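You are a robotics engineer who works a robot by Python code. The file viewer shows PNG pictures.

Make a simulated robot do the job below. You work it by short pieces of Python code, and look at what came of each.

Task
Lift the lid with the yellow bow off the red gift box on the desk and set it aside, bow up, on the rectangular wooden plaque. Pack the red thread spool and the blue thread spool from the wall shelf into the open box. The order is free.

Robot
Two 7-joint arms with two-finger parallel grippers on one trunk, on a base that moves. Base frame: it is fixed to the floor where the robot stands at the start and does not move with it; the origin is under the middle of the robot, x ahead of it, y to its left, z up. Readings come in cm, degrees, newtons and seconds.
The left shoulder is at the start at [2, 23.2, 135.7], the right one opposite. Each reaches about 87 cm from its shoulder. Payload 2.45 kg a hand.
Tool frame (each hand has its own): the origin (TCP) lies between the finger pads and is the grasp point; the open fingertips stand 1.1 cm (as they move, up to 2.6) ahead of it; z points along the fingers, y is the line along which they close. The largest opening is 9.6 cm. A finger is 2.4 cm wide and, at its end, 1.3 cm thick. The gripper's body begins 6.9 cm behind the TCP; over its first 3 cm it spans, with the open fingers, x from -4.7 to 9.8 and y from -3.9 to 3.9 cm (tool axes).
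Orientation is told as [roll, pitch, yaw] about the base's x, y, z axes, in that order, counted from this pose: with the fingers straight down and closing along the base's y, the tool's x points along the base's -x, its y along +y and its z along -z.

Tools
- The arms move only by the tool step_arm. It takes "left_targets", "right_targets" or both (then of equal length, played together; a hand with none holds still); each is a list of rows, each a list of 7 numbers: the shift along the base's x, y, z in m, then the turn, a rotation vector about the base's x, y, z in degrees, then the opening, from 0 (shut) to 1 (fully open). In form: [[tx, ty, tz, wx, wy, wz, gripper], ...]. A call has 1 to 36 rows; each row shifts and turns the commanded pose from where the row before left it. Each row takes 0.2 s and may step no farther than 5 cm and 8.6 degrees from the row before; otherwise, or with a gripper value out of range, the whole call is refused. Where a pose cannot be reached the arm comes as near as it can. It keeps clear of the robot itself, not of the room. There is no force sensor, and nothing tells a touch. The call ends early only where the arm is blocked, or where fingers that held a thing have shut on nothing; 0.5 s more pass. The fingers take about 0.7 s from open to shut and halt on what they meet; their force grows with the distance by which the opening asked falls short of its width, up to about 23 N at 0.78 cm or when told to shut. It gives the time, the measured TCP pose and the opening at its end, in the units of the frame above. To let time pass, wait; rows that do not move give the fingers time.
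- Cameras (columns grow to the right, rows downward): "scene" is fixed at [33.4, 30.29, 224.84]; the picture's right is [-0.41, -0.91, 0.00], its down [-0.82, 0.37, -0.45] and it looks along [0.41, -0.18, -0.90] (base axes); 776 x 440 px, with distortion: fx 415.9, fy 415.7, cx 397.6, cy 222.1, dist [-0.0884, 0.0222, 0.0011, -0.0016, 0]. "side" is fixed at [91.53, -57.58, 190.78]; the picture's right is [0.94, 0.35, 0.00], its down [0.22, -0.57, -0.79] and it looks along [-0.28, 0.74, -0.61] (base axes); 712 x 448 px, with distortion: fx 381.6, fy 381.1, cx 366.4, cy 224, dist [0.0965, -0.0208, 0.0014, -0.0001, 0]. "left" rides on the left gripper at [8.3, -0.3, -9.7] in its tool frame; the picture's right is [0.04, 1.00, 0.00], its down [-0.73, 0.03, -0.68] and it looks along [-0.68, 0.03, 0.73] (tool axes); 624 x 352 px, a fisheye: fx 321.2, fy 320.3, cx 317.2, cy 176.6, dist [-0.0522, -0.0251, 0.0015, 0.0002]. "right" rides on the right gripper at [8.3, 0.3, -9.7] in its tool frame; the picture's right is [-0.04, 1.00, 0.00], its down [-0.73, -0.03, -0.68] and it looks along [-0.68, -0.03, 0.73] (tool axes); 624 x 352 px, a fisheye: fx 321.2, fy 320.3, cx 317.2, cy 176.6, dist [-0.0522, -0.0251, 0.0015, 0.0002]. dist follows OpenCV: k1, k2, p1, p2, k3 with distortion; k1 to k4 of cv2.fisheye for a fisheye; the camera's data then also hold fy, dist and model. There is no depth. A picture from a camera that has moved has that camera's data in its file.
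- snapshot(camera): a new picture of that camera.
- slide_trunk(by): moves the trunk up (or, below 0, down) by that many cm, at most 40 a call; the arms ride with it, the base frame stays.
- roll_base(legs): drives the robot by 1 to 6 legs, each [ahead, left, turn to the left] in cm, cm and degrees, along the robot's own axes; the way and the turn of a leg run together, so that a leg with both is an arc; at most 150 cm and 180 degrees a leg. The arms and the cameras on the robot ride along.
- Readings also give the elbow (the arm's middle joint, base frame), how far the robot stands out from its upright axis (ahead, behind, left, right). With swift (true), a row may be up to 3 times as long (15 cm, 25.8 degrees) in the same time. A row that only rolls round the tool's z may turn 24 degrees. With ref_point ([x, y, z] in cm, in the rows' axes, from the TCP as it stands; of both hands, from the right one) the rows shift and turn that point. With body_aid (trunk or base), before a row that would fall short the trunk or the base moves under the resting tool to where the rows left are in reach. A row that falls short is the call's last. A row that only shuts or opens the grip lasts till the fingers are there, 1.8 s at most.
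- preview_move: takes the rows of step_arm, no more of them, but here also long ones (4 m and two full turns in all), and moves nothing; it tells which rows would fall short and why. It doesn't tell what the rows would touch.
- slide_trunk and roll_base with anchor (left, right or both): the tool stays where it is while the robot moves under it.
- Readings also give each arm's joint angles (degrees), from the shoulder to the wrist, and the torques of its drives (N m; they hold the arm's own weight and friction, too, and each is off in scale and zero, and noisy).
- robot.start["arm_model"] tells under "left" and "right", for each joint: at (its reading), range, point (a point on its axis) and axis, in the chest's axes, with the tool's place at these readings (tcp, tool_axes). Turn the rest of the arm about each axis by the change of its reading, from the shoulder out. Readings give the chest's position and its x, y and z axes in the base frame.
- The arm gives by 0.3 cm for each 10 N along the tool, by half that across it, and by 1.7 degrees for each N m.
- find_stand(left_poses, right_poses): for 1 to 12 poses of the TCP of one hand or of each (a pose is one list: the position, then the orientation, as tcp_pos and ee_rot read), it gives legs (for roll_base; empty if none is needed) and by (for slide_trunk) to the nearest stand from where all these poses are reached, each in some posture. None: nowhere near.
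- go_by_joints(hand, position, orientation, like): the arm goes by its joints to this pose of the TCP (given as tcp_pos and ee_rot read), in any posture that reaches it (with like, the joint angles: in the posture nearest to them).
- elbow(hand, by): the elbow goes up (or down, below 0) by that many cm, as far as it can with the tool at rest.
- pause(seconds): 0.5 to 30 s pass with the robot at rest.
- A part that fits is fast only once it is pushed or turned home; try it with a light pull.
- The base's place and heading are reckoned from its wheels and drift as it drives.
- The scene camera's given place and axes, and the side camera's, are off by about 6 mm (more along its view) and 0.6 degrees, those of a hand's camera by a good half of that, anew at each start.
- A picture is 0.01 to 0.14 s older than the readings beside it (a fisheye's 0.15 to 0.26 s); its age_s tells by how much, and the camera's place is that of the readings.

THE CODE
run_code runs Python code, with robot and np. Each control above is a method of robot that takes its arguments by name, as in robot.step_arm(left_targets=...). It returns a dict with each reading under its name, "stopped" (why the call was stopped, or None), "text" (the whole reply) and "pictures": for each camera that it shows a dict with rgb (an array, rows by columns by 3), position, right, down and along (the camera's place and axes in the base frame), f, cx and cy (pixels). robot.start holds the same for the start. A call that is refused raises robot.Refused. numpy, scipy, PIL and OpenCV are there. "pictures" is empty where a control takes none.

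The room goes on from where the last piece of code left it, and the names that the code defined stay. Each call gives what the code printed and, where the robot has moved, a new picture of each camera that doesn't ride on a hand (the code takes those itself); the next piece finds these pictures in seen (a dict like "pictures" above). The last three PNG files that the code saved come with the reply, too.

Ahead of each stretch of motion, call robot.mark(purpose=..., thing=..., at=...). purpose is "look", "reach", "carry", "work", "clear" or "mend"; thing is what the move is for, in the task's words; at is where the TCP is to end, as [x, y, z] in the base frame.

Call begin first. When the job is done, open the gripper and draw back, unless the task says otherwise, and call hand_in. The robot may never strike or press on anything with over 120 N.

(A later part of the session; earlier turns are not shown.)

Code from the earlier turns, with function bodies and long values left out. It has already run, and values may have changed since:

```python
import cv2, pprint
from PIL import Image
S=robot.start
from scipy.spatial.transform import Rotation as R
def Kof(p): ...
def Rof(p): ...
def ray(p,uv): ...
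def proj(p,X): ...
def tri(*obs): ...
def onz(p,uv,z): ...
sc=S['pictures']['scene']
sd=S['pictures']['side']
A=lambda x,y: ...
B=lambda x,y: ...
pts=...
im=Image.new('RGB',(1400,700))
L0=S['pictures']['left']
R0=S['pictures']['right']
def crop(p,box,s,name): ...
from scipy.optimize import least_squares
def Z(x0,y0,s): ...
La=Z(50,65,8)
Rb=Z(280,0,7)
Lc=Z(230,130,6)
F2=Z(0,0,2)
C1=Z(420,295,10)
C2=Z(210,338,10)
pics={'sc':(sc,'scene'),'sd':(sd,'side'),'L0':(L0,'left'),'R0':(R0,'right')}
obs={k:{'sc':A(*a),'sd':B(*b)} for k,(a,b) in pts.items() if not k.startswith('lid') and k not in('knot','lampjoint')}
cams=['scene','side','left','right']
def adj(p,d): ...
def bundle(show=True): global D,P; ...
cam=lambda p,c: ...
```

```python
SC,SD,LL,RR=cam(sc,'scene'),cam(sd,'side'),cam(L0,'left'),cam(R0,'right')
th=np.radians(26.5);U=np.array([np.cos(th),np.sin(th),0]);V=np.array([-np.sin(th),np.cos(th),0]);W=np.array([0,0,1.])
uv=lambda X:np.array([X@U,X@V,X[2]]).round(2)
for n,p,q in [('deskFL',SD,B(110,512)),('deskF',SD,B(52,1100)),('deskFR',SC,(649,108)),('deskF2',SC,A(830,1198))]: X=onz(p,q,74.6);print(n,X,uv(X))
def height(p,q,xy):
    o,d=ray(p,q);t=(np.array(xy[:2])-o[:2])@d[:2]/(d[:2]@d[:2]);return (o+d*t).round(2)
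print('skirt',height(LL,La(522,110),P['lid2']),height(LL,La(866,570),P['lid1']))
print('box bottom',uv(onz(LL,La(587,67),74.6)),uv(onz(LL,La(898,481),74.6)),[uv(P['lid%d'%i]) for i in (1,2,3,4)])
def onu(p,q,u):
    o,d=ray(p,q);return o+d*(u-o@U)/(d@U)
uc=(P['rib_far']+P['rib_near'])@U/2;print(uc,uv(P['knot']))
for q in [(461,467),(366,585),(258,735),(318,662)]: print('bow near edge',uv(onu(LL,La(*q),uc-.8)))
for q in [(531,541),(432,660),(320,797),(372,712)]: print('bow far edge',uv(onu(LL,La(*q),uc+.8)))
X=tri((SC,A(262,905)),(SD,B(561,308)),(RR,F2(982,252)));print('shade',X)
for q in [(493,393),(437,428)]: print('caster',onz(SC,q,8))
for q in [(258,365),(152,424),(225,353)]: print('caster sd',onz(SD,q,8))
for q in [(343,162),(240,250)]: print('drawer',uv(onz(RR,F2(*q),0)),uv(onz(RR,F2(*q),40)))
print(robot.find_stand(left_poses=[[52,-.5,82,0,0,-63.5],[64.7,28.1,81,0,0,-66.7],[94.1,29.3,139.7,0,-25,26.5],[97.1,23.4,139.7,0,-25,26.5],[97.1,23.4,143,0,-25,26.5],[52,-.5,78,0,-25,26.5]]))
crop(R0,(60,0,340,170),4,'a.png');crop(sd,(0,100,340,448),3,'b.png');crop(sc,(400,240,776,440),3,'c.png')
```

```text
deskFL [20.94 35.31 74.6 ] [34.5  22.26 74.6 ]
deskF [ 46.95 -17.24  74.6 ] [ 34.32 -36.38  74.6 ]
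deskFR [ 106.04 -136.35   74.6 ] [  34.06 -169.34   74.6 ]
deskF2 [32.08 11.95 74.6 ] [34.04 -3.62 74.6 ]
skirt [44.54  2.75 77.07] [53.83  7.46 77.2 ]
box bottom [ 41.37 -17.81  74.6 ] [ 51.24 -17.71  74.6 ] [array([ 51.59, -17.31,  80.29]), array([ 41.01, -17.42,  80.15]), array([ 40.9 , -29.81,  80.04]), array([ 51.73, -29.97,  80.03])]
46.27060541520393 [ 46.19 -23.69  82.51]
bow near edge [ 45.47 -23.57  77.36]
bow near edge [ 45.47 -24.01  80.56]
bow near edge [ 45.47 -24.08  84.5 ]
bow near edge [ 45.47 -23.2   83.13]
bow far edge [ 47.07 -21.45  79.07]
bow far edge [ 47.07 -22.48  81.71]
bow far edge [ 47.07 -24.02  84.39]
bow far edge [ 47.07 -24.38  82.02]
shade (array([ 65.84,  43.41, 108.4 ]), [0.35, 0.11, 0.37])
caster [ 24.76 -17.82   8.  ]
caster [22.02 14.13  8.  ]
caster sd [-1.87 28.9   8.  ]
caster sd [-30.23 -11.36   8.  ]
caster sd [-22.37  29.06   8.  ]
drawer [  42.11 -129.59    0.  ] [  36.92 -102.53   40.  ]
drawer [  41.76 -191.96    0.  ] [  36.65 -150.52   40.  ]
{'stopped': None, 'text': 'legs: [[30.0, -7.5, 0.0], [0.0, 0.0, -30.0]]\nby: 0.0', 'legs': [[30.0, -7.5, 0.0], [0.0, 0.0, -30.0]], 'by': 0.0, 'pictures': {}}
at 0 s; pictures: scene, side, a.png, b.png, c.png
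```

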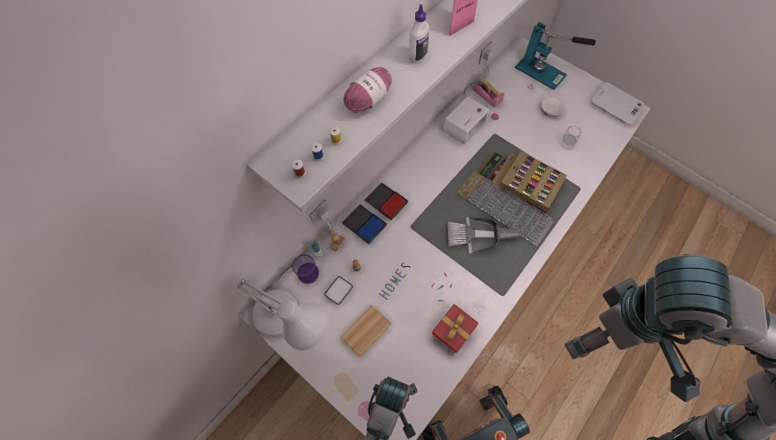

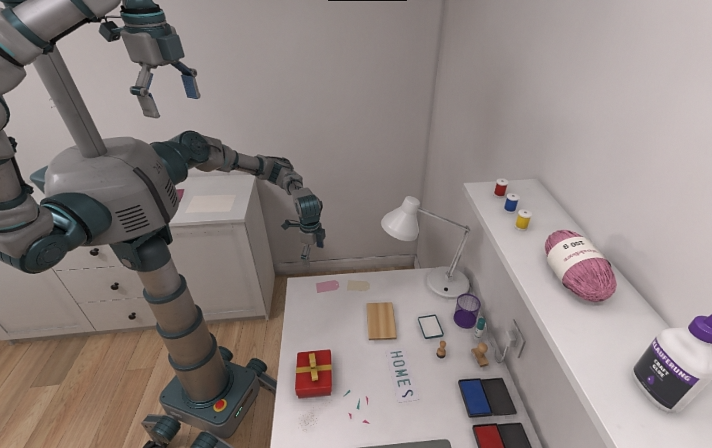

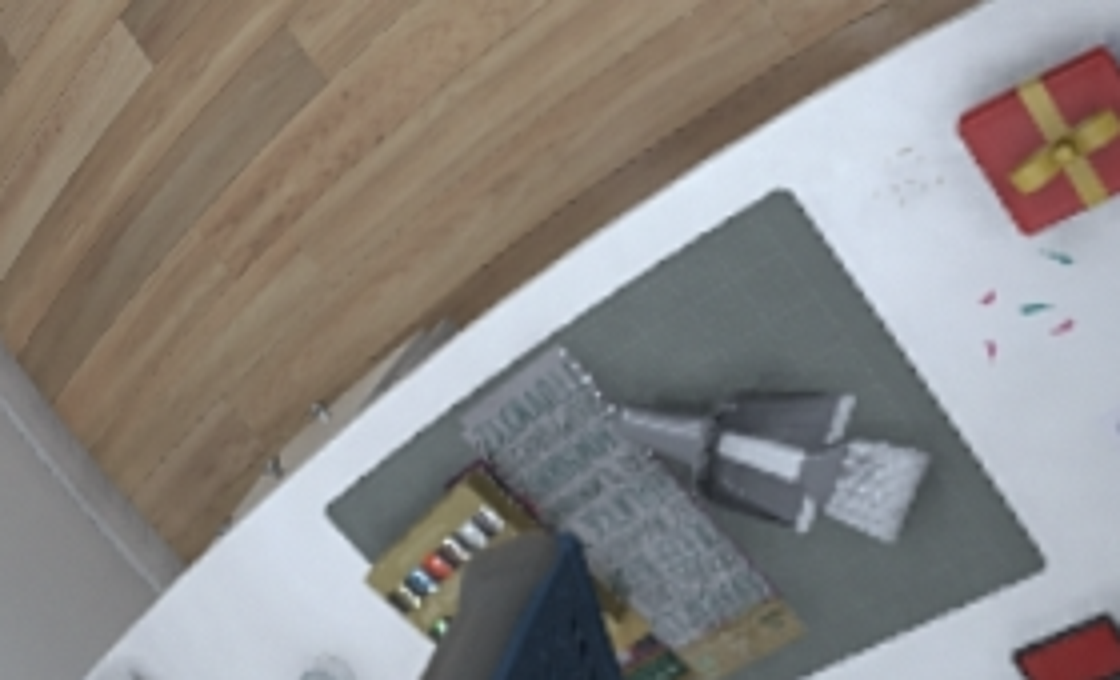

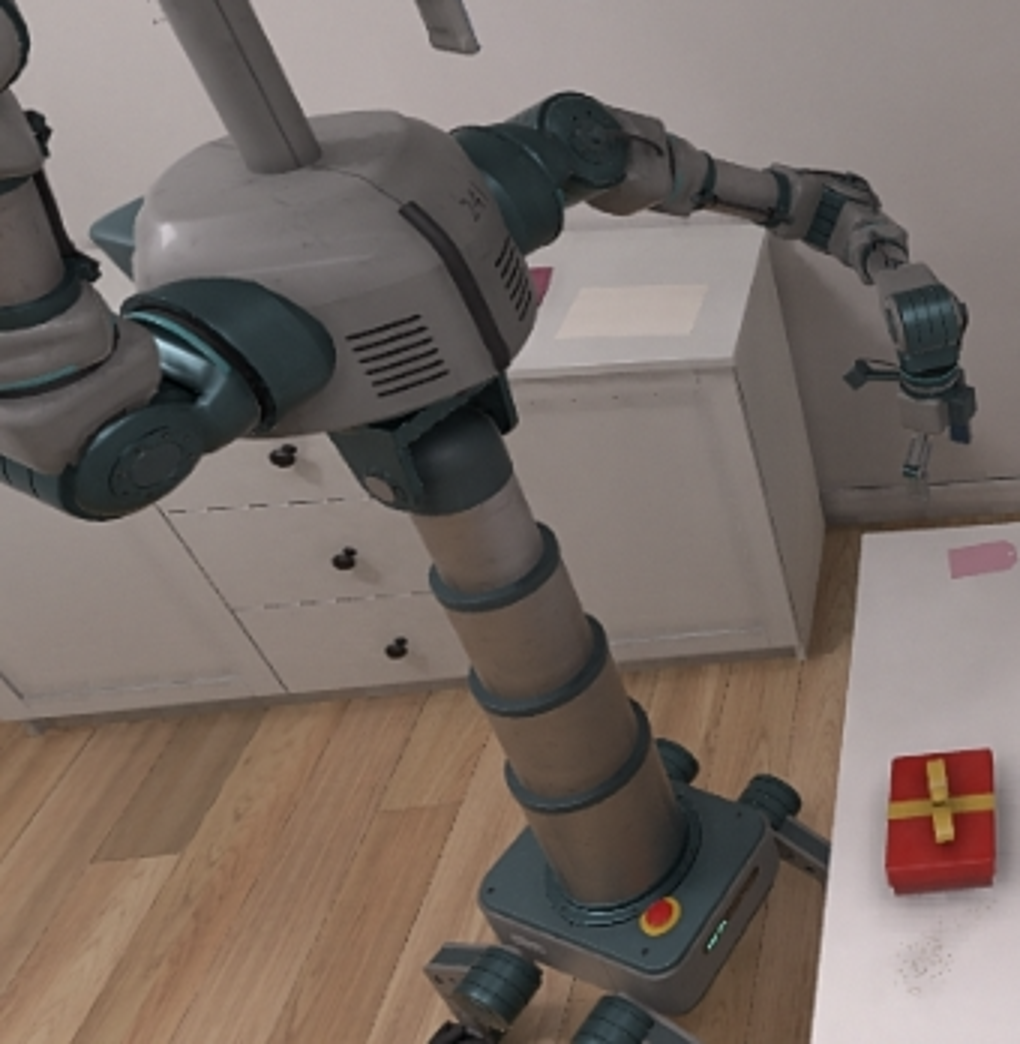

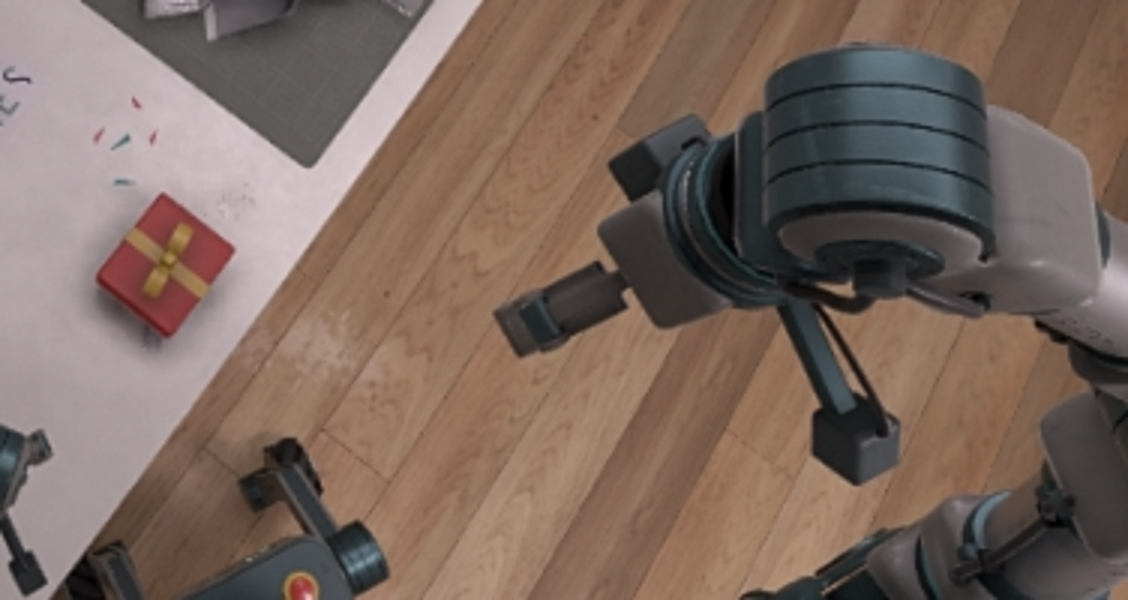

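```python
AM=S['arm_model']['left'];q0=np.array(AM['at']);rng=np.array(AM['range'])
def fk(q):
    Rm=np.eye(3);t=np.zeros(3);ps=[]
    for i in range(7):
        p=np.array(AM['point'][i]);a=np.array(AM['axis'][i]);ps.append(Rm@p+t)
        Ri=R.from_rotvec(a/np.linalg.norm(a)*np.radians(q[i]-q0[i])).as_matrix();t=Rm@(p-Ri@p)+t;Rm=Rm@Ri
    return Rm@np.array(AM['tcp'])+t,Rm@np.array(AM['tool_axes']).T,np.array(ps)
T0=np.diag([-1.,1,-1])
E=lambda e:R.from_euler('xyz',e,degrees=True)
def ik(pos,e,stand,qs):
    Rb_=E([0,0,stand[2]]).as_matrix();c=np.array([stand[0],stand[1],stand[3]])
    p=Rb_.T@(np.array(pos)-c);Rt=Rb_.T@E(e).as_matrix()@T0
    def r(q):
        a,b,_=fk(q);return np.r_[a-p,np.degrees(R.from_matrix(b@Rt.T).as_rotvec())*.5,(q-qs)*.001,((q-rng.mean(1))/(rng[:,1]-rng[:,0])*2)**4*.1]
    s=least_squares(r,np.clip(qs,rng[:,0]+1,rng[:,1]-1),bounds=(rng[:,0],rng[:,1]))
    ps=fk(s.x)[2]@Rb_.T+c
    return s.x,np.linalg.norm(s.fun[:6]),ps
seq=[([52,-.5,90],[0,0,-63.5]),([52,-.5,82],[0,0,-63.5]),([64.7,28.1,81],[0,0,-66.7]),([58,14,120],[0,-10,-20]),([84,24,148],[0,-20,26.5]),([94.1,29.3,139.7],[0,-20,26.5]),([97.1,23.4,139.7],[0,-20,26.5]),([96,23,143],[0,-20,26.5]),([62,5,120],[0,-20,26.5]),([52,-.5,78],[0,-20,26.5])]
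for st in [(29,-14,0,135.6),(27,-8,-10,135.6),(26,-6,-20,135.6),(24,-2,-30,135.6)]:
    print(st,uv(np.array([st[0],st[1],0])));q=q0.copy()
    for p,e in seq:
        q,er,ps=ik(p,e,st,q);print('  ',p,q.round(0),round(er,2),ps[3].round(0))
```

```text
(29, -14, 0, 135.6) [ 19.71 -25.47   0.  ]
   [52, -0.5, 90] [ 32.  44. -80. 128.  38. -90.  18.] 0.0 [ 45.  31. 113.]
   [52, -0.5, 82] [ 29.  41. -85. 115.  33. -79.  15.] 0.0 [ 44.  29. 111.]
   [64.7, 28.1, 81] [ 33.  63. -73.  88.  64. -55. -37.] 0.0 [ 41.  38. 121.]
   [58, 14, 120] [ 61.  78. -48. 144.  92. -96.  44.] 0.9 [ 40.  42. 133.]
   [84, 24, 148] [ 125.   45.  -92.   69.   89. -107.   48.] 0.0 [ 52.  31. 151.]
   [94.1, 29.3, 139.7] [114.  35. -97.  40.  87. -93.  30.] 0.0 [ 58.  26. 148.]
   [97.1, 23.4, 139.7] [113.  24. -97.  29.  88. -92.  30.] 0.0 [ 61.  20. 148.]
   [96, 23, 143] [116.  22. -97.  26.  88. -95.  28.] 0.0 [ 60.  19. 150.]
   [62, 5, 120] [ 112.   50. -104.  144.   83.  -90.  120.] 0.03 [ 54.  33. 144.]
   [52, -0.5, 78] [  39.   32. -112.  110.   12.  -81.  131.] 0.0 [ 49.  25. 111.]
(27, -8, -10, 135.6) [ 20.59 -19.21   0.  ]
   [52, -0.5, 90] [ 32.  40. -81. 127.  38. -91.  29.] 0.0 [ 51.  31. 112.]
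   [52, -0.5, 82] [ 30.  38. -86. 114.  33. -80.  26.] 0.0 [ 50.  30. 111.]
   [64.7, 28.1, 81] [ 31.  68. -78.  96.  60. -51. -21.] 0.0 [ 46.  43. 123.]
   [58, 14, 120] [  58.   74.  -43.  144.   93. -102.   57.] 3.09 [ 49.  44. 132.]
   [84, 24, 148] [ 129.   52.  -94.   77.   90. -111.   58.] 0.0 [ 55.  36. 150.]
   [94.1, 29.3, 139.7] [ 120.   47. -102.   56.   87.  -95.   43.] 0.0 [ 59.  33. 148.]
   [97.1, 23.4, 139.7] [ 117.   37. -102.   47.   89.  -94.   44.] 0.0 [ 62.  28. 149.]
   [96, 23, 143] [ 121.   35. -104.   46.   91.  -96.   43.] 0.0 [ 61.  27. 151.]
   [62, 5, 120] [ 116.   46. -108.  144.   86.  -89.  132.] 0.0 [ 60.  33. 146.]
   [52, -0.5, 78] [  41.   27. -112.  107.   17.  -85.  141.] 0.0 [ 55.  24. 111.]
(26, -6, -20, 135.6) [ 20.59 -16.97   0.  ]
   [52, -0.5, 90] [ 28.  44. -77. 129.  37. -91.  36.] 0.0 [ 55.  31. 113.]
   [52, -0.5, 82] [ 26.  42. -82. 116.  31. -79.  33.] 0.0 [ 54.  30. 111.]
   [64.7, 28.1, 81] [ 24.  76. -78. 101.  58. -43. -10.] 0.0 [ 51.  44. 126.]
   [58, 14, 120] [ 47.  84. -32. 144.  98. -99.  59.] 5.32 [ 52.  45. 134.]
   [84, 24, 148] [ 138.   62. -101.   84.   90. -115.   62.] 0.0 [ 58.  38. 149.]
   [94.1, 29.3, 139.7] [ 127.   60. -107.   67.   84.  -99.   48.] 0.0 [ 60.  36. 147.]
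   [97.1, 23.4, 139.7] [ 123.   51. -107.   60.   87.  -97.   51.] 0.0 [ 63.  31. 148.]
   [96, 23, 143] [ 127.   49. -108.   58.   89.  -99.   50.] 0.0 [ 63.  31. 150.]
   [62, 5, 120] [ 101.   54.  -92.  144.   87. -104.  136.] 1.51 [ 65.  32. 140.]
   [52, -0.5, 78] [  34.   31. -104.  108.   15.  -88.  143.] 0.0 [ 57.  24. 110.]
(24, -2, -30, 135.6) [ 20.59 -12.5    0.  ]
   [52, -0.5, 90] [ 26.  46. -74. 129.  38. -90.  42.] 0.0 [ 59.  30. 113.]
   [52, -0.5, 82] [ 24.  43. -79. 116.  32. -79.  40.] 0.0 [ 58.  30. 111.]
   [64.7, 28.1, 81] [ 19.  80. -80. 104.  54. -38.   4.] 0.0 [ 57.  44. 128.]
   [58, 14, 120] [ 40.  90. -26. 144. 100. -96.  65.] 6.45 [ 57.  45. 136.]
   [84, 24, 148] [ -0. 130.  16.  88. 112. -94.  62.] 0.0 [ 52.  38. 158.]
   [94.1, 29.3, 139.7] [-17. 123.  18.  73. 106. -84.  52.] 0.0 [ 58.  37. 154.]
   [97.1, 23.4, 139.7] [-31. 129.  29.  66. 107. -85.  54.] 0.0 [ 62.  32. 154.]
   [96, 23, 143] [-30. 129.  33.  64. 106. -89.  53.] 0.0 [ 61.  32. 155.]
   [62, 5, 120] [-34. 138.  38. 144.  96. -71. 140.] 1.52 [ 62.  27. 157.]
   [52, -0.5, 78] [-66. 147.  12. 137.  42. -37. 172.] 23.59 [ 70.  19. 145.]
at 0 s; pictures: none, as the robot has not moved
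```

```python
robot.mark(purpose="reach",thing="lid with the yellow bow",at=[52,-0.5,82.5])
r=robot.roll_base(legs=[[28,-9.5,-6]]);print(r['text'])
s=robot.snapshot(camera='left');L1=s['pictures']['left'];crop(L1,(0,0,624,352),2,'a.png')
s=robot.snapshot(camera='right');R1=s['pictures']['right'];crop(R1,(0,0,624,352),2,'b.png')
```

```text
t: 2.6
left_tcp_pos: [68.31, 13.67, 99.76]
left_ee_rot: [-0.1, 0.1, -5.9]
left_gripper_width: 9.59
left_joint angles: [29.3, 52.6, -41.0, 116.8, 58.7, -99.3, 46.4]
left_joint torques: [12.38, 6.79, 6.91, 3.4, -0.04, -0.16, 0.04]
left_elbow: [46.63, 37.05, 117.24]
right_tcp_pos: [57.57, -16.53, 163.63]
right_ee_rot: [-0.1, 0.1, -6.0]
right_gripper_width: 9.6
right_joint angles: [164.0, 5.5, -119.2, 60.3, -18.5, 115.1, -128.5]
right_joint torques: [10.3, 3.79, 3.15, -5.09, 0.02, -0.04, -0.06]
right_elbow: [37.02, -35.62, 168.28]
trunk travel left (down, up): [-52.4, 4.3]
robot x, y, heading: [26.61, -10.54, -5.9]
stands out: [44.3, 31.1, 57.7, 31.7]
chest position: [26.96, -10.48, 135.49]
chest axes: [[0.9946, -0.104, -0.0039], [0.104, 0.9946, -0.0021], [0.0041, 0.0017, 1.0]]
at 3 s; pictures: scene, side, a.png, b.png
```

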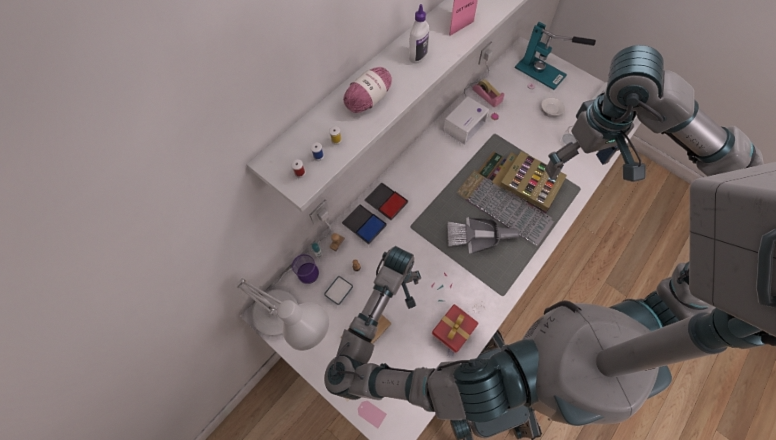

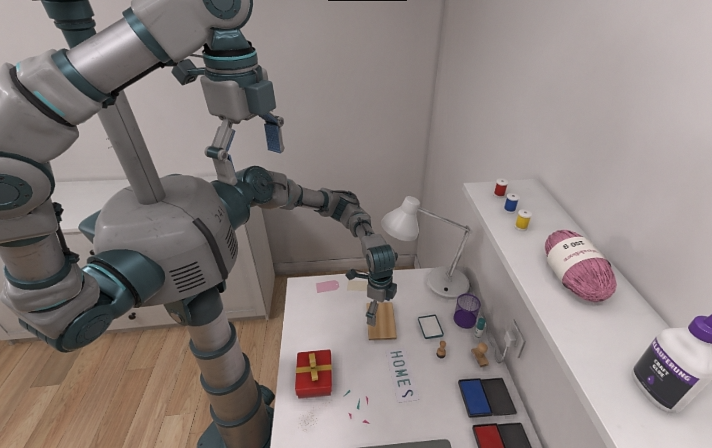

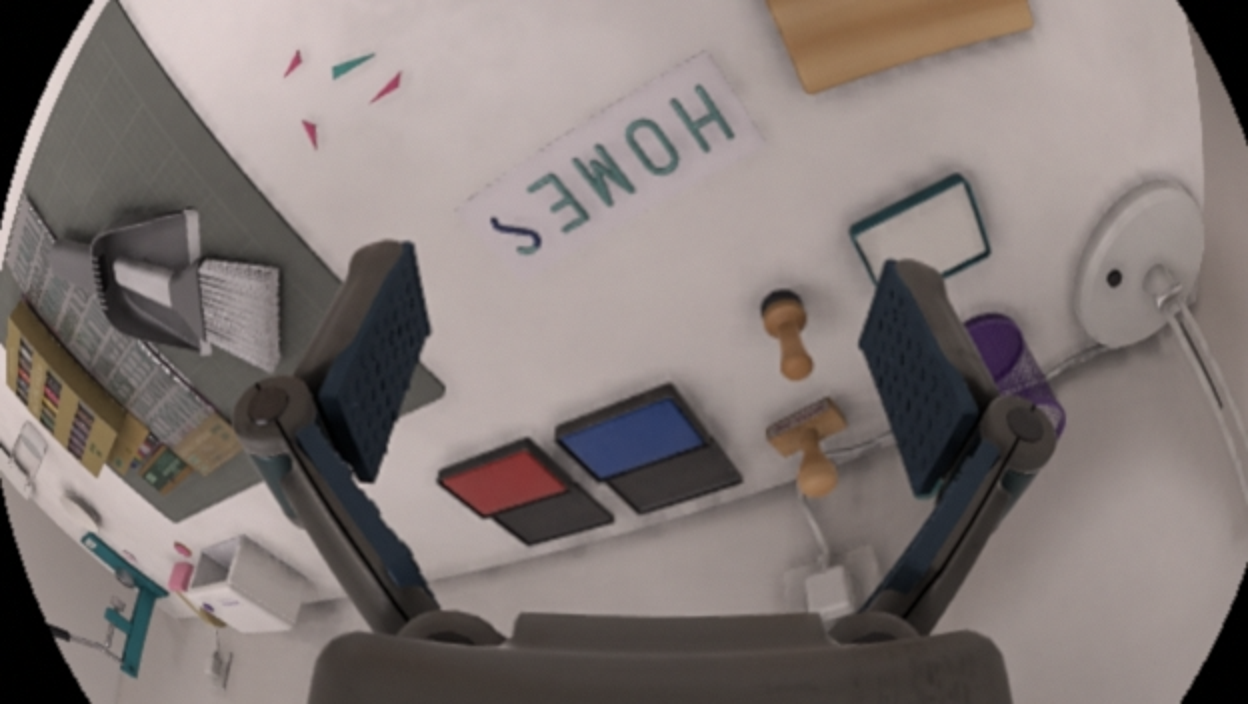

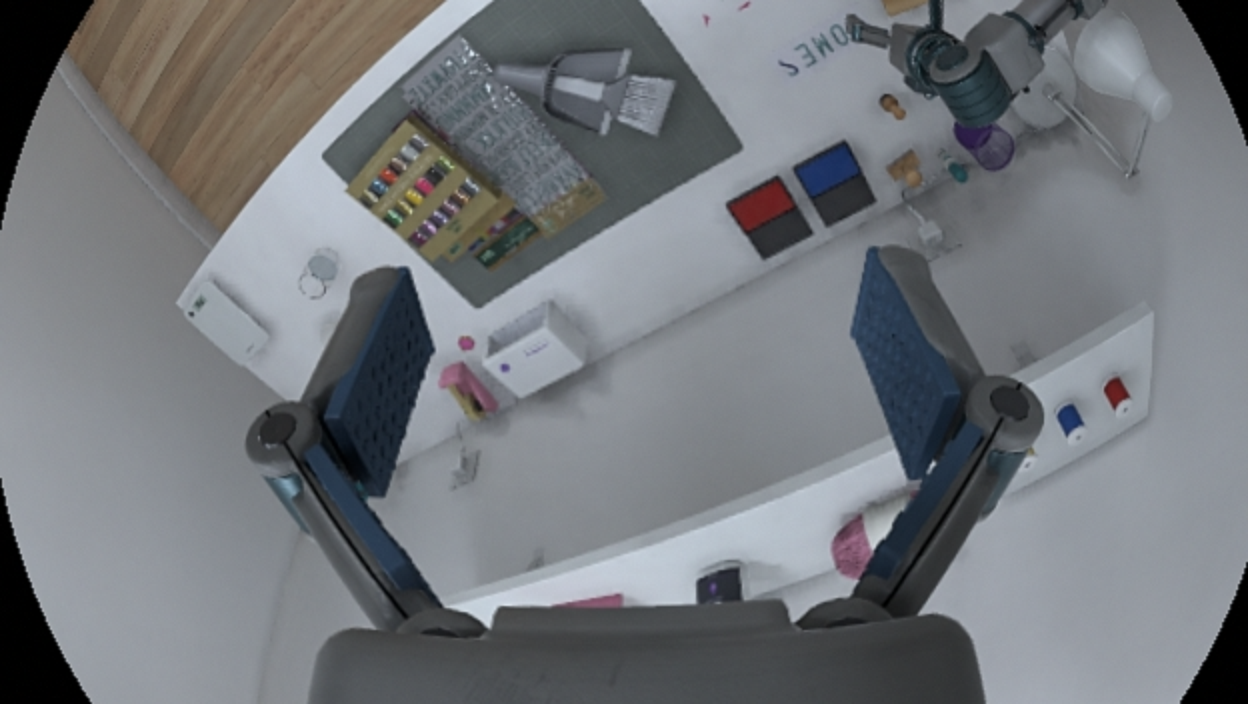

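```python
pics['L1']=(L1,'left');pics['R1']=(R1,'right')
for n,q in dict(pl4=(809,95),pl1=(1034,24),tray1=(991,251),lampbtn=(1114,278),sc1=(390,87),sc2=(295,63),sc3=(311,132),stampknob=(817,478),matFL=(448,390),ink=(556,439)).items(): obs[n]['L1']=F2(*q)
for n,q in dict(redtop=(1123,408),bluetop=(1076,436),lamptop=(1159,104),matFL=(744,149),sc3=(707,20),sc1=(745,6),shelfFL=(1153,311),ink=(794,168),stampknob=(912,178)).items(): obs[n]['R1']=F2(*q)
OLD={'sc','sd','L0','R0'}
def drift(p,g):
    q=dict(p);Rz=E([0,0,g[2]]).as_matrix();c=np.array([26.6,-10.5,0])
    q['position']=Rz@(p['position']-c)+c+np.array([g[0],g[1],0])
    for k in('right','down','along'):q[k]=Rz@p[k]
    return q
def bundle(show=True):
    global D,P,G
    names=list(obs);X0=np.array([P[n] if n in P else tri(*[(pics[c][0],uv_) for c,uv_ in obs[n].items()])[0] for n in names])
    def cm(c,d,g):
        q=adj(pics[c][0],d[pics[c][1]]);return drift(q,g) if c in OLD else q
    def res(v):
        d=dict(zip(cams,v[:24].reshape(4,6)));g=v[24:27];X=v[27:].reshape(-1,3);r=[g/np.array([1,1,.7])]
        for c in pics:
            ii=[i for i,n in enumerate(names) if c in obs[n]]
            if ii: r.append(((proj(cm(c,d,g),X[ii])-np.array([obs[names[i]][c] for i in ii]))/(0.8 if c[0]=='L' else 0.5)).ravel())
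        for c in cams: r.append(d[c]/(np.array([.4,.4,.7,.4,.4,.4]) if c in('scene','side') else np.array([.22,.22,.3,.22,.22,.22])))
        return np.concatenate(r)
    s=least_squares(res,np.r_[np.zeros(27),X0.ravel()],loss='soft_l1',f_scale=2)
    D=dict(zip(cams,s.x[:24].reshape(4,6)));G=s.x[24:27];P=dict(zip(names,s.x[27:].reshape(-1,3)))
    for c in cams: print(c,D[c].round(2))
    print('drift',G.round(2))
    if show:
      for n in names: print(n,P[n].round(2),{c:round(float(np.linalg.norm(proj(cm(c,D,G),P[n])[0]-uv_)),1) for c,uv_ in obs[n].items()})
bundle()
cam=lambda p,c: drift(adj(p,D[c]),G) if c in('scene','side') else adj(p,D[c])

from scipy.interpolate import PchipInterpolator
cur=dict(p=np.array(r['left_tcp_pos']),e=np.array(r['left_ee_rot']),g=9.6)
def rows_for(wps,start=None,v=4.0,w=7.5,ease=True):
    """wps: (pos,euler,opening cm); smooth path through them"""
    st=start or cur
    K=np.array([np.r_[st['p'],st['e'],st['g']]]+[np.r_[p,e,g] for p,e,g in wps],float)
    cost=lambda a,b:max(np.linalg.norm(a[:3]-b[:3])/v,np.degrees((E(a[3:6])*E(b[3:6]).inv()).magnitude())/w,1e-4)
    t=np.r_[0,np.cumsum([cost(a,b) for a,b in zip(K,K[1:])])];f=PchipInterpolator(t,K)
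    tt=np.linspace(0,t[-1],300);Q=f(tt);s=np.r_[0,np.cumsum([cost(a,b) for a,b in zip(Q,Q[1:])])]
    n=int(np.ceil(s[-1]+(1 if ease else 0)));wt=np.ones(n)
    if ease and n>2: wt[0]=wt[-1]=.5
    Q=f(np.interp(np.r_[0,np.cumsum(wt)]/wt.sum()*s[-1],s,tt))
    return [[*map(float,(b[:3]-a[:3])/100),*map(float,np.degrees((E(b[3:6])*E(a[3:6]).inv()).as_rotvec())),float(np.clip(b[6]/9.6,0,1))] for a,b in zip(Q,Q[1:])]
def rep(r): print(r['stopped'],r['t'],r['left_tcp_pos'],r['left_ee_rot'],r['left_gripper_width'],r['left_joint angles'],r['left_elbow'],r['chest position'])
def go(wps,pre=[],post=[],**k):
    rows=pre+rows_for(wps,**k)+post;r=robot.step_arm(left_targets=rows)
    cur.update(p=np.array(wps[-1][0],float),e=np.array(wps[-1][1],float),g=rows[-1][6]*9.6);rep(r)
    if r['stopped']: print(r['text'])
    return r
print(robot.preview_move(left_targets=rows_for([([52,-.5,88],[0,0,-63.5],5.5)]))['text'])
```

```text
scene [0.47 0.53 0.17 0.51 0.   0.16]
side [ 0.06  0.1  -0.45  0.09  0.06 -0.14]
left [-0.03 -0.02  0.07  0.29  0.22  0.23]
right [ 0.15  0.16 -0.04 -0.06 -0.1  -0.26]
drift [-0.22  0.2  -0.14]
redtop [ 93.87  29.27 141.25] {'sc': 0.2, 'sd': 0.2, 'R1': 0.2}
bluetop [ 96.81  23.37 141.22] {'sc': 0.1, 'sd': 0.2, 'R1': 0.2}
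yeltop [ 99.63  17.51 141.21] {'sc': 0.0, 'sd': 0.0}
shelfFL [ 84.77  32.41 136.96] {'sc': 0.5, 'sd': 0.5, 'R1': 0.8}
shelfBL [102.36  41.01 136.64] {'sc': 0.4, 'sd': 0.4}
pl1 [65.65 37.18 76.15] {'sc': 0.6, 'sd': 0.3, 'L0': 0.4, 'R0': 0.4, 'L1': 0.7}
pl2 [56.92 33.45 75.99] {'sc': 0.5, 'sd': 0.3, 'L0': 0.3, 'R0': 0.2}
pl3 [63.06 18.94 75.97] {'sc': 0.2, 'sd': 0.2, 'L0': 0.6, 'R0': 0.5}
pl4 [72.03 22.82 76.01] {'sc': 0.3, 'sd': 0.6, 'L0': 0.7, 'R0': 0.4, 'L1': 0.4}
lamptop [ 68.58  45.72 118.58] {'sc': 0.2, 'sd': 0.5, 'R0': 0.3, 'R1': 0.4}
ink [95.52  6.52 80.2 ] {'sc': 22.3, 'sd': 18.0, 'L1': 3.4, 'R1': 8.5}
stampknob [100.12  25.5   81.21] {'sc': 0.1, 'sd': 0.1, 'L1': 0.4, 'R1': 0.2}
lid1 [53.69  7.68 80.55] {'sc': 0.5, 'sd': 0.2, 'L0': 0.3, 'R0': 0.1}
lid2 [44.21  2.85 80.37] {'sc': 0.2, 'sd': 0.2, 'L0': 1.5, 'R0': 0.9}
lid3 [49.67 -8.28 80.33] {'sc': 0.2, 'sd': 0.2, 'L0': 0.3, 'R0': 0.2}
lid4 [59.41 -3.61 80.35] {'sc': 0.4, 'sd': 0.2, 'L0': 0.2, 'R0': 0.1}
knot [51.68 -0.44 82.74] {'sc': 0.3, 'sd': 0.1, 'L0': 0.4, 'R0': 0.5}
rib_far [56.56  2.07 80.58] {'sc': 0.1, 'sd': 0.2, 'L0': 0.2, 'R0': 0.1}
rib_near [46.89 -2.75 80.48] {'sc': 0.2, 'sd': 0.1, 'L0': 0.2, 'R0': 0.3}
tray1 [82.71 37.25 76.09] {'sc': 0.5, 'sd': 0.2, 'L0': 0.6, 'R0': 0.0, 'L1': 1.0}
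tray4 [87.16 29.73 76.24] {'sc': 0.3, 'sd': 0.3, 'L0': 0.3, 'R0': 0.5}
lampbtn [83.9  50.14 77.21] {'sd': 0.2, 'L0': 0.2, 'R0': 0.2, 'L1': 0.5}
pinkhole [41.66 39.09 75.01] {'sd': 0.0, 'L0': 0.4, 'R0': 0.5}
tanhole [53.8  42.75 74.88] {'sc': 0.3, 'sd': 0.2, 'L0': 0.4}
matNL [ 55.3  -22.81  75.11] {'sc': 0.8, 'L0': 0.5, 'R0': 0.4}
matFL [95.41 -3.3  74.98] {'sc': 0.3, 'R0': 0.6, 'L1': 1.1, 'R1': 0.8}
sc1 [69.93 -0.99 75.04] {'sc': 0.3, 'sd': 0.5, 'R0': 0.3, 'L1': 0.1, 'R1': 0.8}
sc2 [66.85 -7.08 75.07] {'sc': 0.5, 'sd': 0.2, 'R0': 0.0, 'L0': 0.4, 'L1': 0.2}
sc3 [71.79 -7.14 75.15] {'sc': 0.2, 'sd': 0.0, 'R0': 0.4, 'L1': 0.3, 'R1': 0.8}
every row is in reach
at 3 s; pictures: scene, side
```

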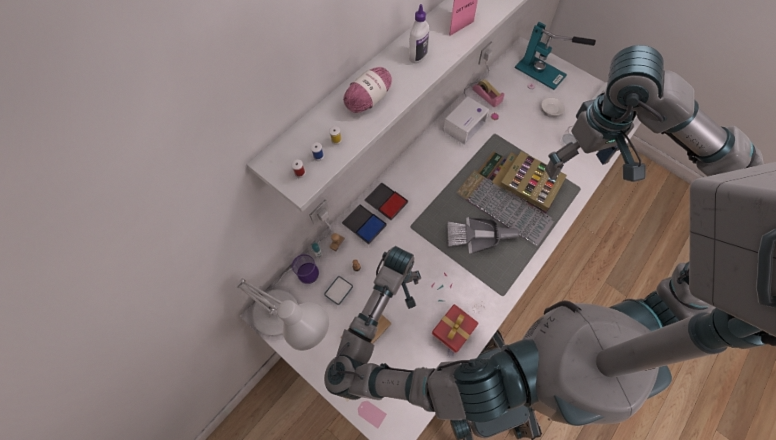

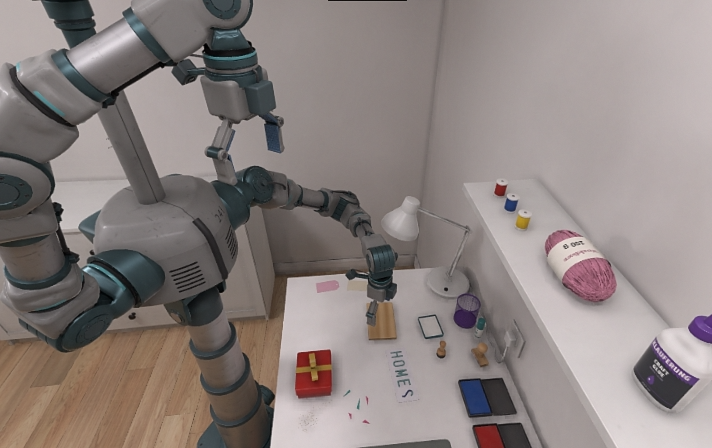

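```python
del obs['ink'];bundle(False);print(P['knot'],P['rib_far'],P['rib_near'])
robot.mark(purpose="reach",thing="lid with the yellow bow",at=[51.7,-0.4,82.8])
r=go([([53,1,92],[0,0,-56],5.5),([51.7,-.4,88],[0,0,-63.5],5)])
L2=robot.snapshot(camera='left')['pictures']['left'];crop(L2,(0,0,624,352),2,'a.png');crop(L2,(200,40,440,240),5,'b.png')
```

```text
scene [0.56 0.35 0.28 0.59 0.05 0.18]
side [ 0.12  0.06 -0.42  0.12  0.09 -0.09]
left [-0.05 -0.03  0.1   0.28  0.18  0.2 ]
right [ 0.2   0.13 -0.09 -0.03 -0.06 -0.27]
drift [-0.19  0.2  -0.07]
[51.70977722 -0.39993563 82.68830285] [56.59314913  2.12283772 80.52798729] [46.92439143 -2.71594535 80.42063712]
None 5.7 [51.82, -0.49, 88.33] [0.0, 0.1, -63.8] 4.87 [22.9, 39.3, -71.6, 125.3, 33.5, -93.5, 17.6] [45.03, 30.52, 109.83] [27.02, -10.5, 135.53]
at 6 s; pictures: scene, side, a.png, b.png
```

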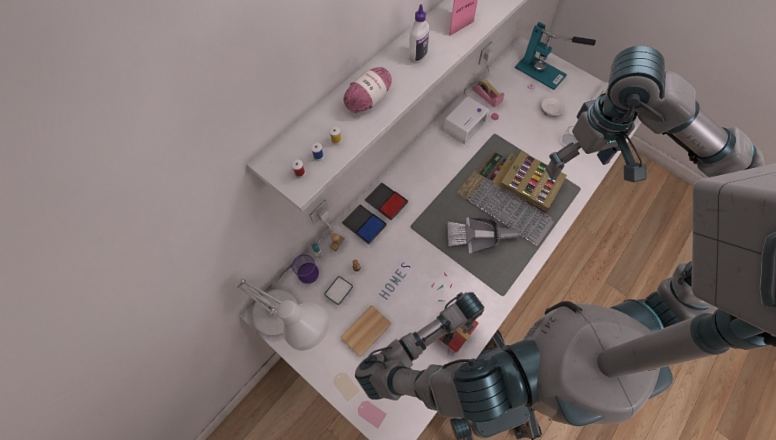

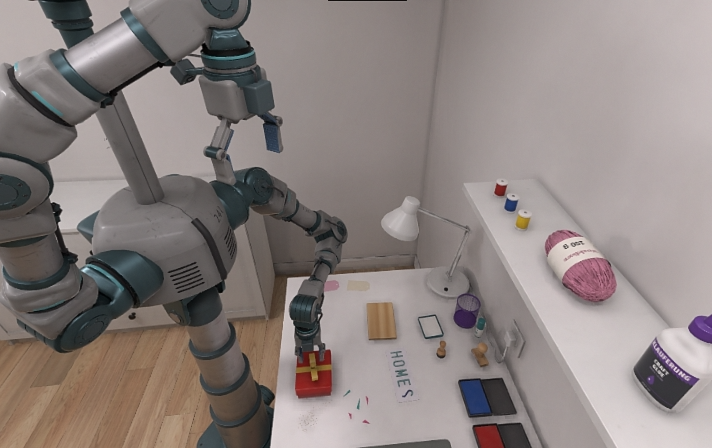

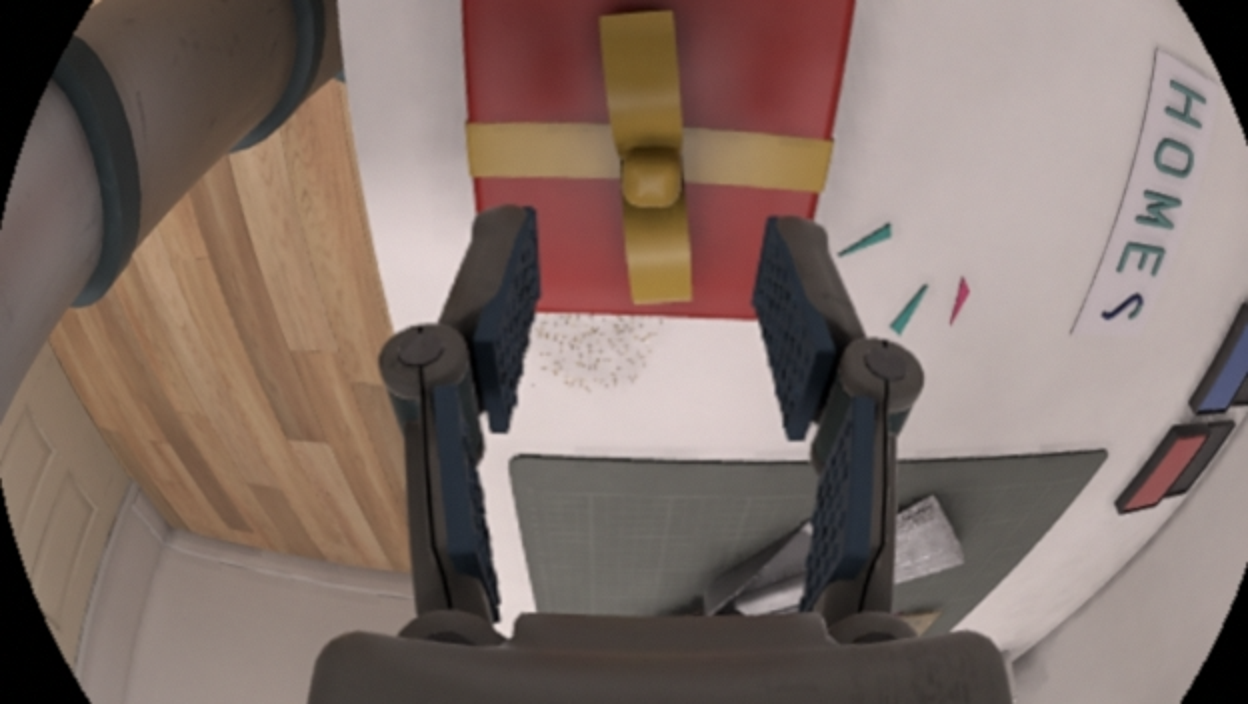

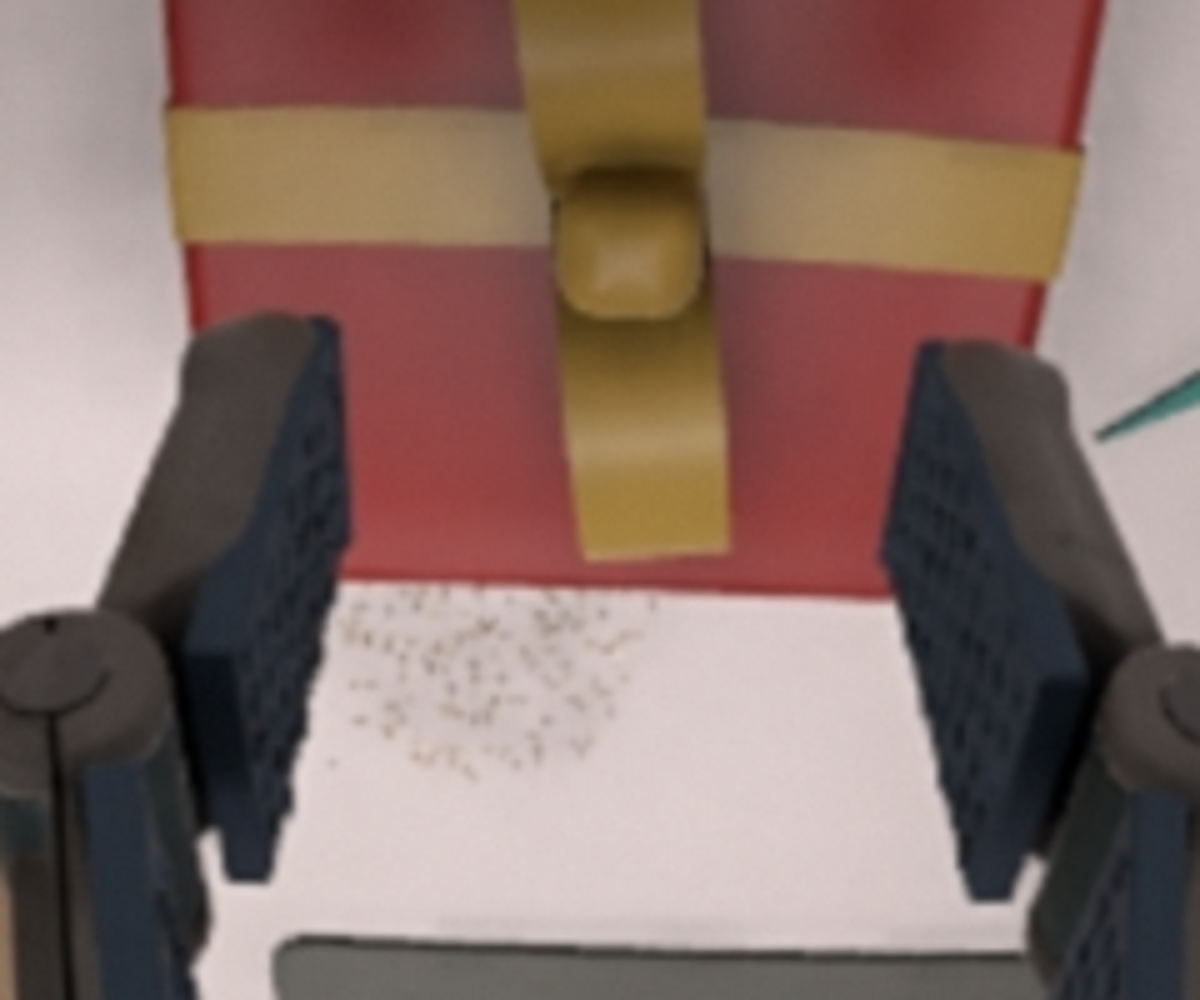

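```python
pics['L2']=(L2,'left');Lb=Z(200,40,5)
obs['rib_near']['L2']=Lb(170,175);obs['rib_far']['L2']=Lb(1073,215);obs['knot']['L2']=Lb(630,265);obs['matNL']['L2']=F2(508,455);obs['matFL']['L2']=F2(1110,451);obs['sc1']['L2']=F2(961,298)
bundle(False)
for n in('knot','rib_far','rib_near','pl1','pl2','pl3','pl4','sc1','tanhole','lid1','lid2','lid3','lid4'):print(n,P[n].round(2))
c=cam(L2,'left')
q=[onz(c,F2(*a),82.3) for a in [(600,16),(673,11),(633,304),(692,300)]];print(q)
d=(q[2]+q[3]-q[0]-q[1])/2;print(np.degrees(np.arctan2(d[1],d[0])),np.mean(q,0),np.linalg.norm(q[0]-q[1]),np.linalg.norm(q[2]-q[3]))
d=P['rib_far']-P['rib_near'];print(np.degrees(np.arctan2(d[1],d[0])))
# finger tip in the tool frame
Rt=E(r['left_ee_rot']).as_matrix()@T0;tp=np.array(r['left_tcp_pos'])
for a,x in [((335,318),1.1),((352,535),-1.1),((922,342),1.1),((881,556),-1.1),((228,655),1.1),((268,880),-1.1)]:
    o,dd=ray(c,Lb(*a));o=Rt.T@(o-tp);dd=Rt.T@dd;print((o+dd*(x-o[0])/dd[0]).round(2))
```

```text
scene [ 0.51  0.38  0.49  0.56 -0.    0.16]
side [ 0.13  0.   -0.21  0.15  0.09 -0.13]
left [-0.12  0.06  0.13  0.33  0.26  0.24]
right [ 0.22  0.15  0.02 -0.02 -0.03 -0.28]
drift [-0.16  0.23 -0.13]
knot [51.86 -0.39 82.83]
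rib_far [56.72  2.08 80.74]
rib_near [46.96 -2.76 80.68]
pl1 [65.76 37.08 76.23]
pl2 [57.03 33.37 76.12]
pl3 [63.15 18.9  76.11]
pl4 [72.11 22.72 76.13]
sc1 [70.   -1.02 75.31]
tanhole [53.91 42.64 75.01]
lid1 [53.8   7.67 80.67]
lid2 [44.35  2.86 80.49]
lid3 [49.79 -8.25 80.45]
lid4 [59.51 -3.6  80.48]
[array([48.51,  3.07, 82.3 ]), array([50.  ,  4.04, 82.3 ]), array([53.57, -4.55, 82.3 ]), array([55.1 , -3.52, 82.3 ])]
-56.20553699978639 [51.795 -0.24  82.3  ] 1.7779201331893417 1.8443969204051505
26.39303921041431
[ 1.1  -2.58  2.42]
[-1.1  -2.49  2.14]
[1.1  2.58 2.44]
[-1.1   2.5   2.13]
[ 1.1  -2.71 -1.99]
[-1.1  -2.65 -2.08]
at 6 s; pictures: none, as the robot has not moved
```

```python
cur.update(p=np.array([51.8,-.46,88.28]),e=np.array([0,0,-63.7]))
robot.mark(purpose="reach",thing="lid with the yellow bow",at=[51.83,-0.33,83.55])
r=go([([51.83,-.33,83.55],[0,0,-56.2],4.2)],v=2,post=[[0,0,0,0,0,0,0]])
L3=robot.snapshot(camera='left')['pictures']['left'];crop(L3,(0,0,624,352),2,'a.png');grasp=r
if 1.2<r['left_gripper_width']<2.3:
    robot.mark(purpose="carry",thing="lid with the yellow bow",at=[64.5,28.0,82.2])
    r=go([([51.83,-.33,85.8],[0,0,-56.2],0)],v=1.0)
L4=robot.snapshot(camera='left')['pictures']['left'];crop(L4,(0,0,624,352),2,'b.png')
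s=robot.snapshot(camera='side')['pictures']['side']
im=Image.new('RGB',(1400,700))
for i,p in enumerate((sd,s)): im.paste(Image.fromarray(p['rgb']).crop((280,338,350,408)).resize((700,700),Image.BICUBIC),(700*i,0))
im.save('c.png')
```

```text
None 7.6 [51.8, -0.44, 83.64] [0.1, 0.1, -55.9] 1.78 [18.9, 37.9, -71.4, 117.6, 29.3, -87.3, 21.5] [43.08, 29.89, 108.79] [27.02, -10.5, 135.53]
None 8.7 [51.66, -0.43, 85.81] [0.0, 0.0, -55.9] 1.78 [19.6, 38.6, -70.5, 121.4, 30.6, -90.5, 22.5] [43.57, 30.19, 109.01] [27.02, -10.49, 135.53]
at 9 s; pictures: scene, side, a.png, b.png, c.png
```

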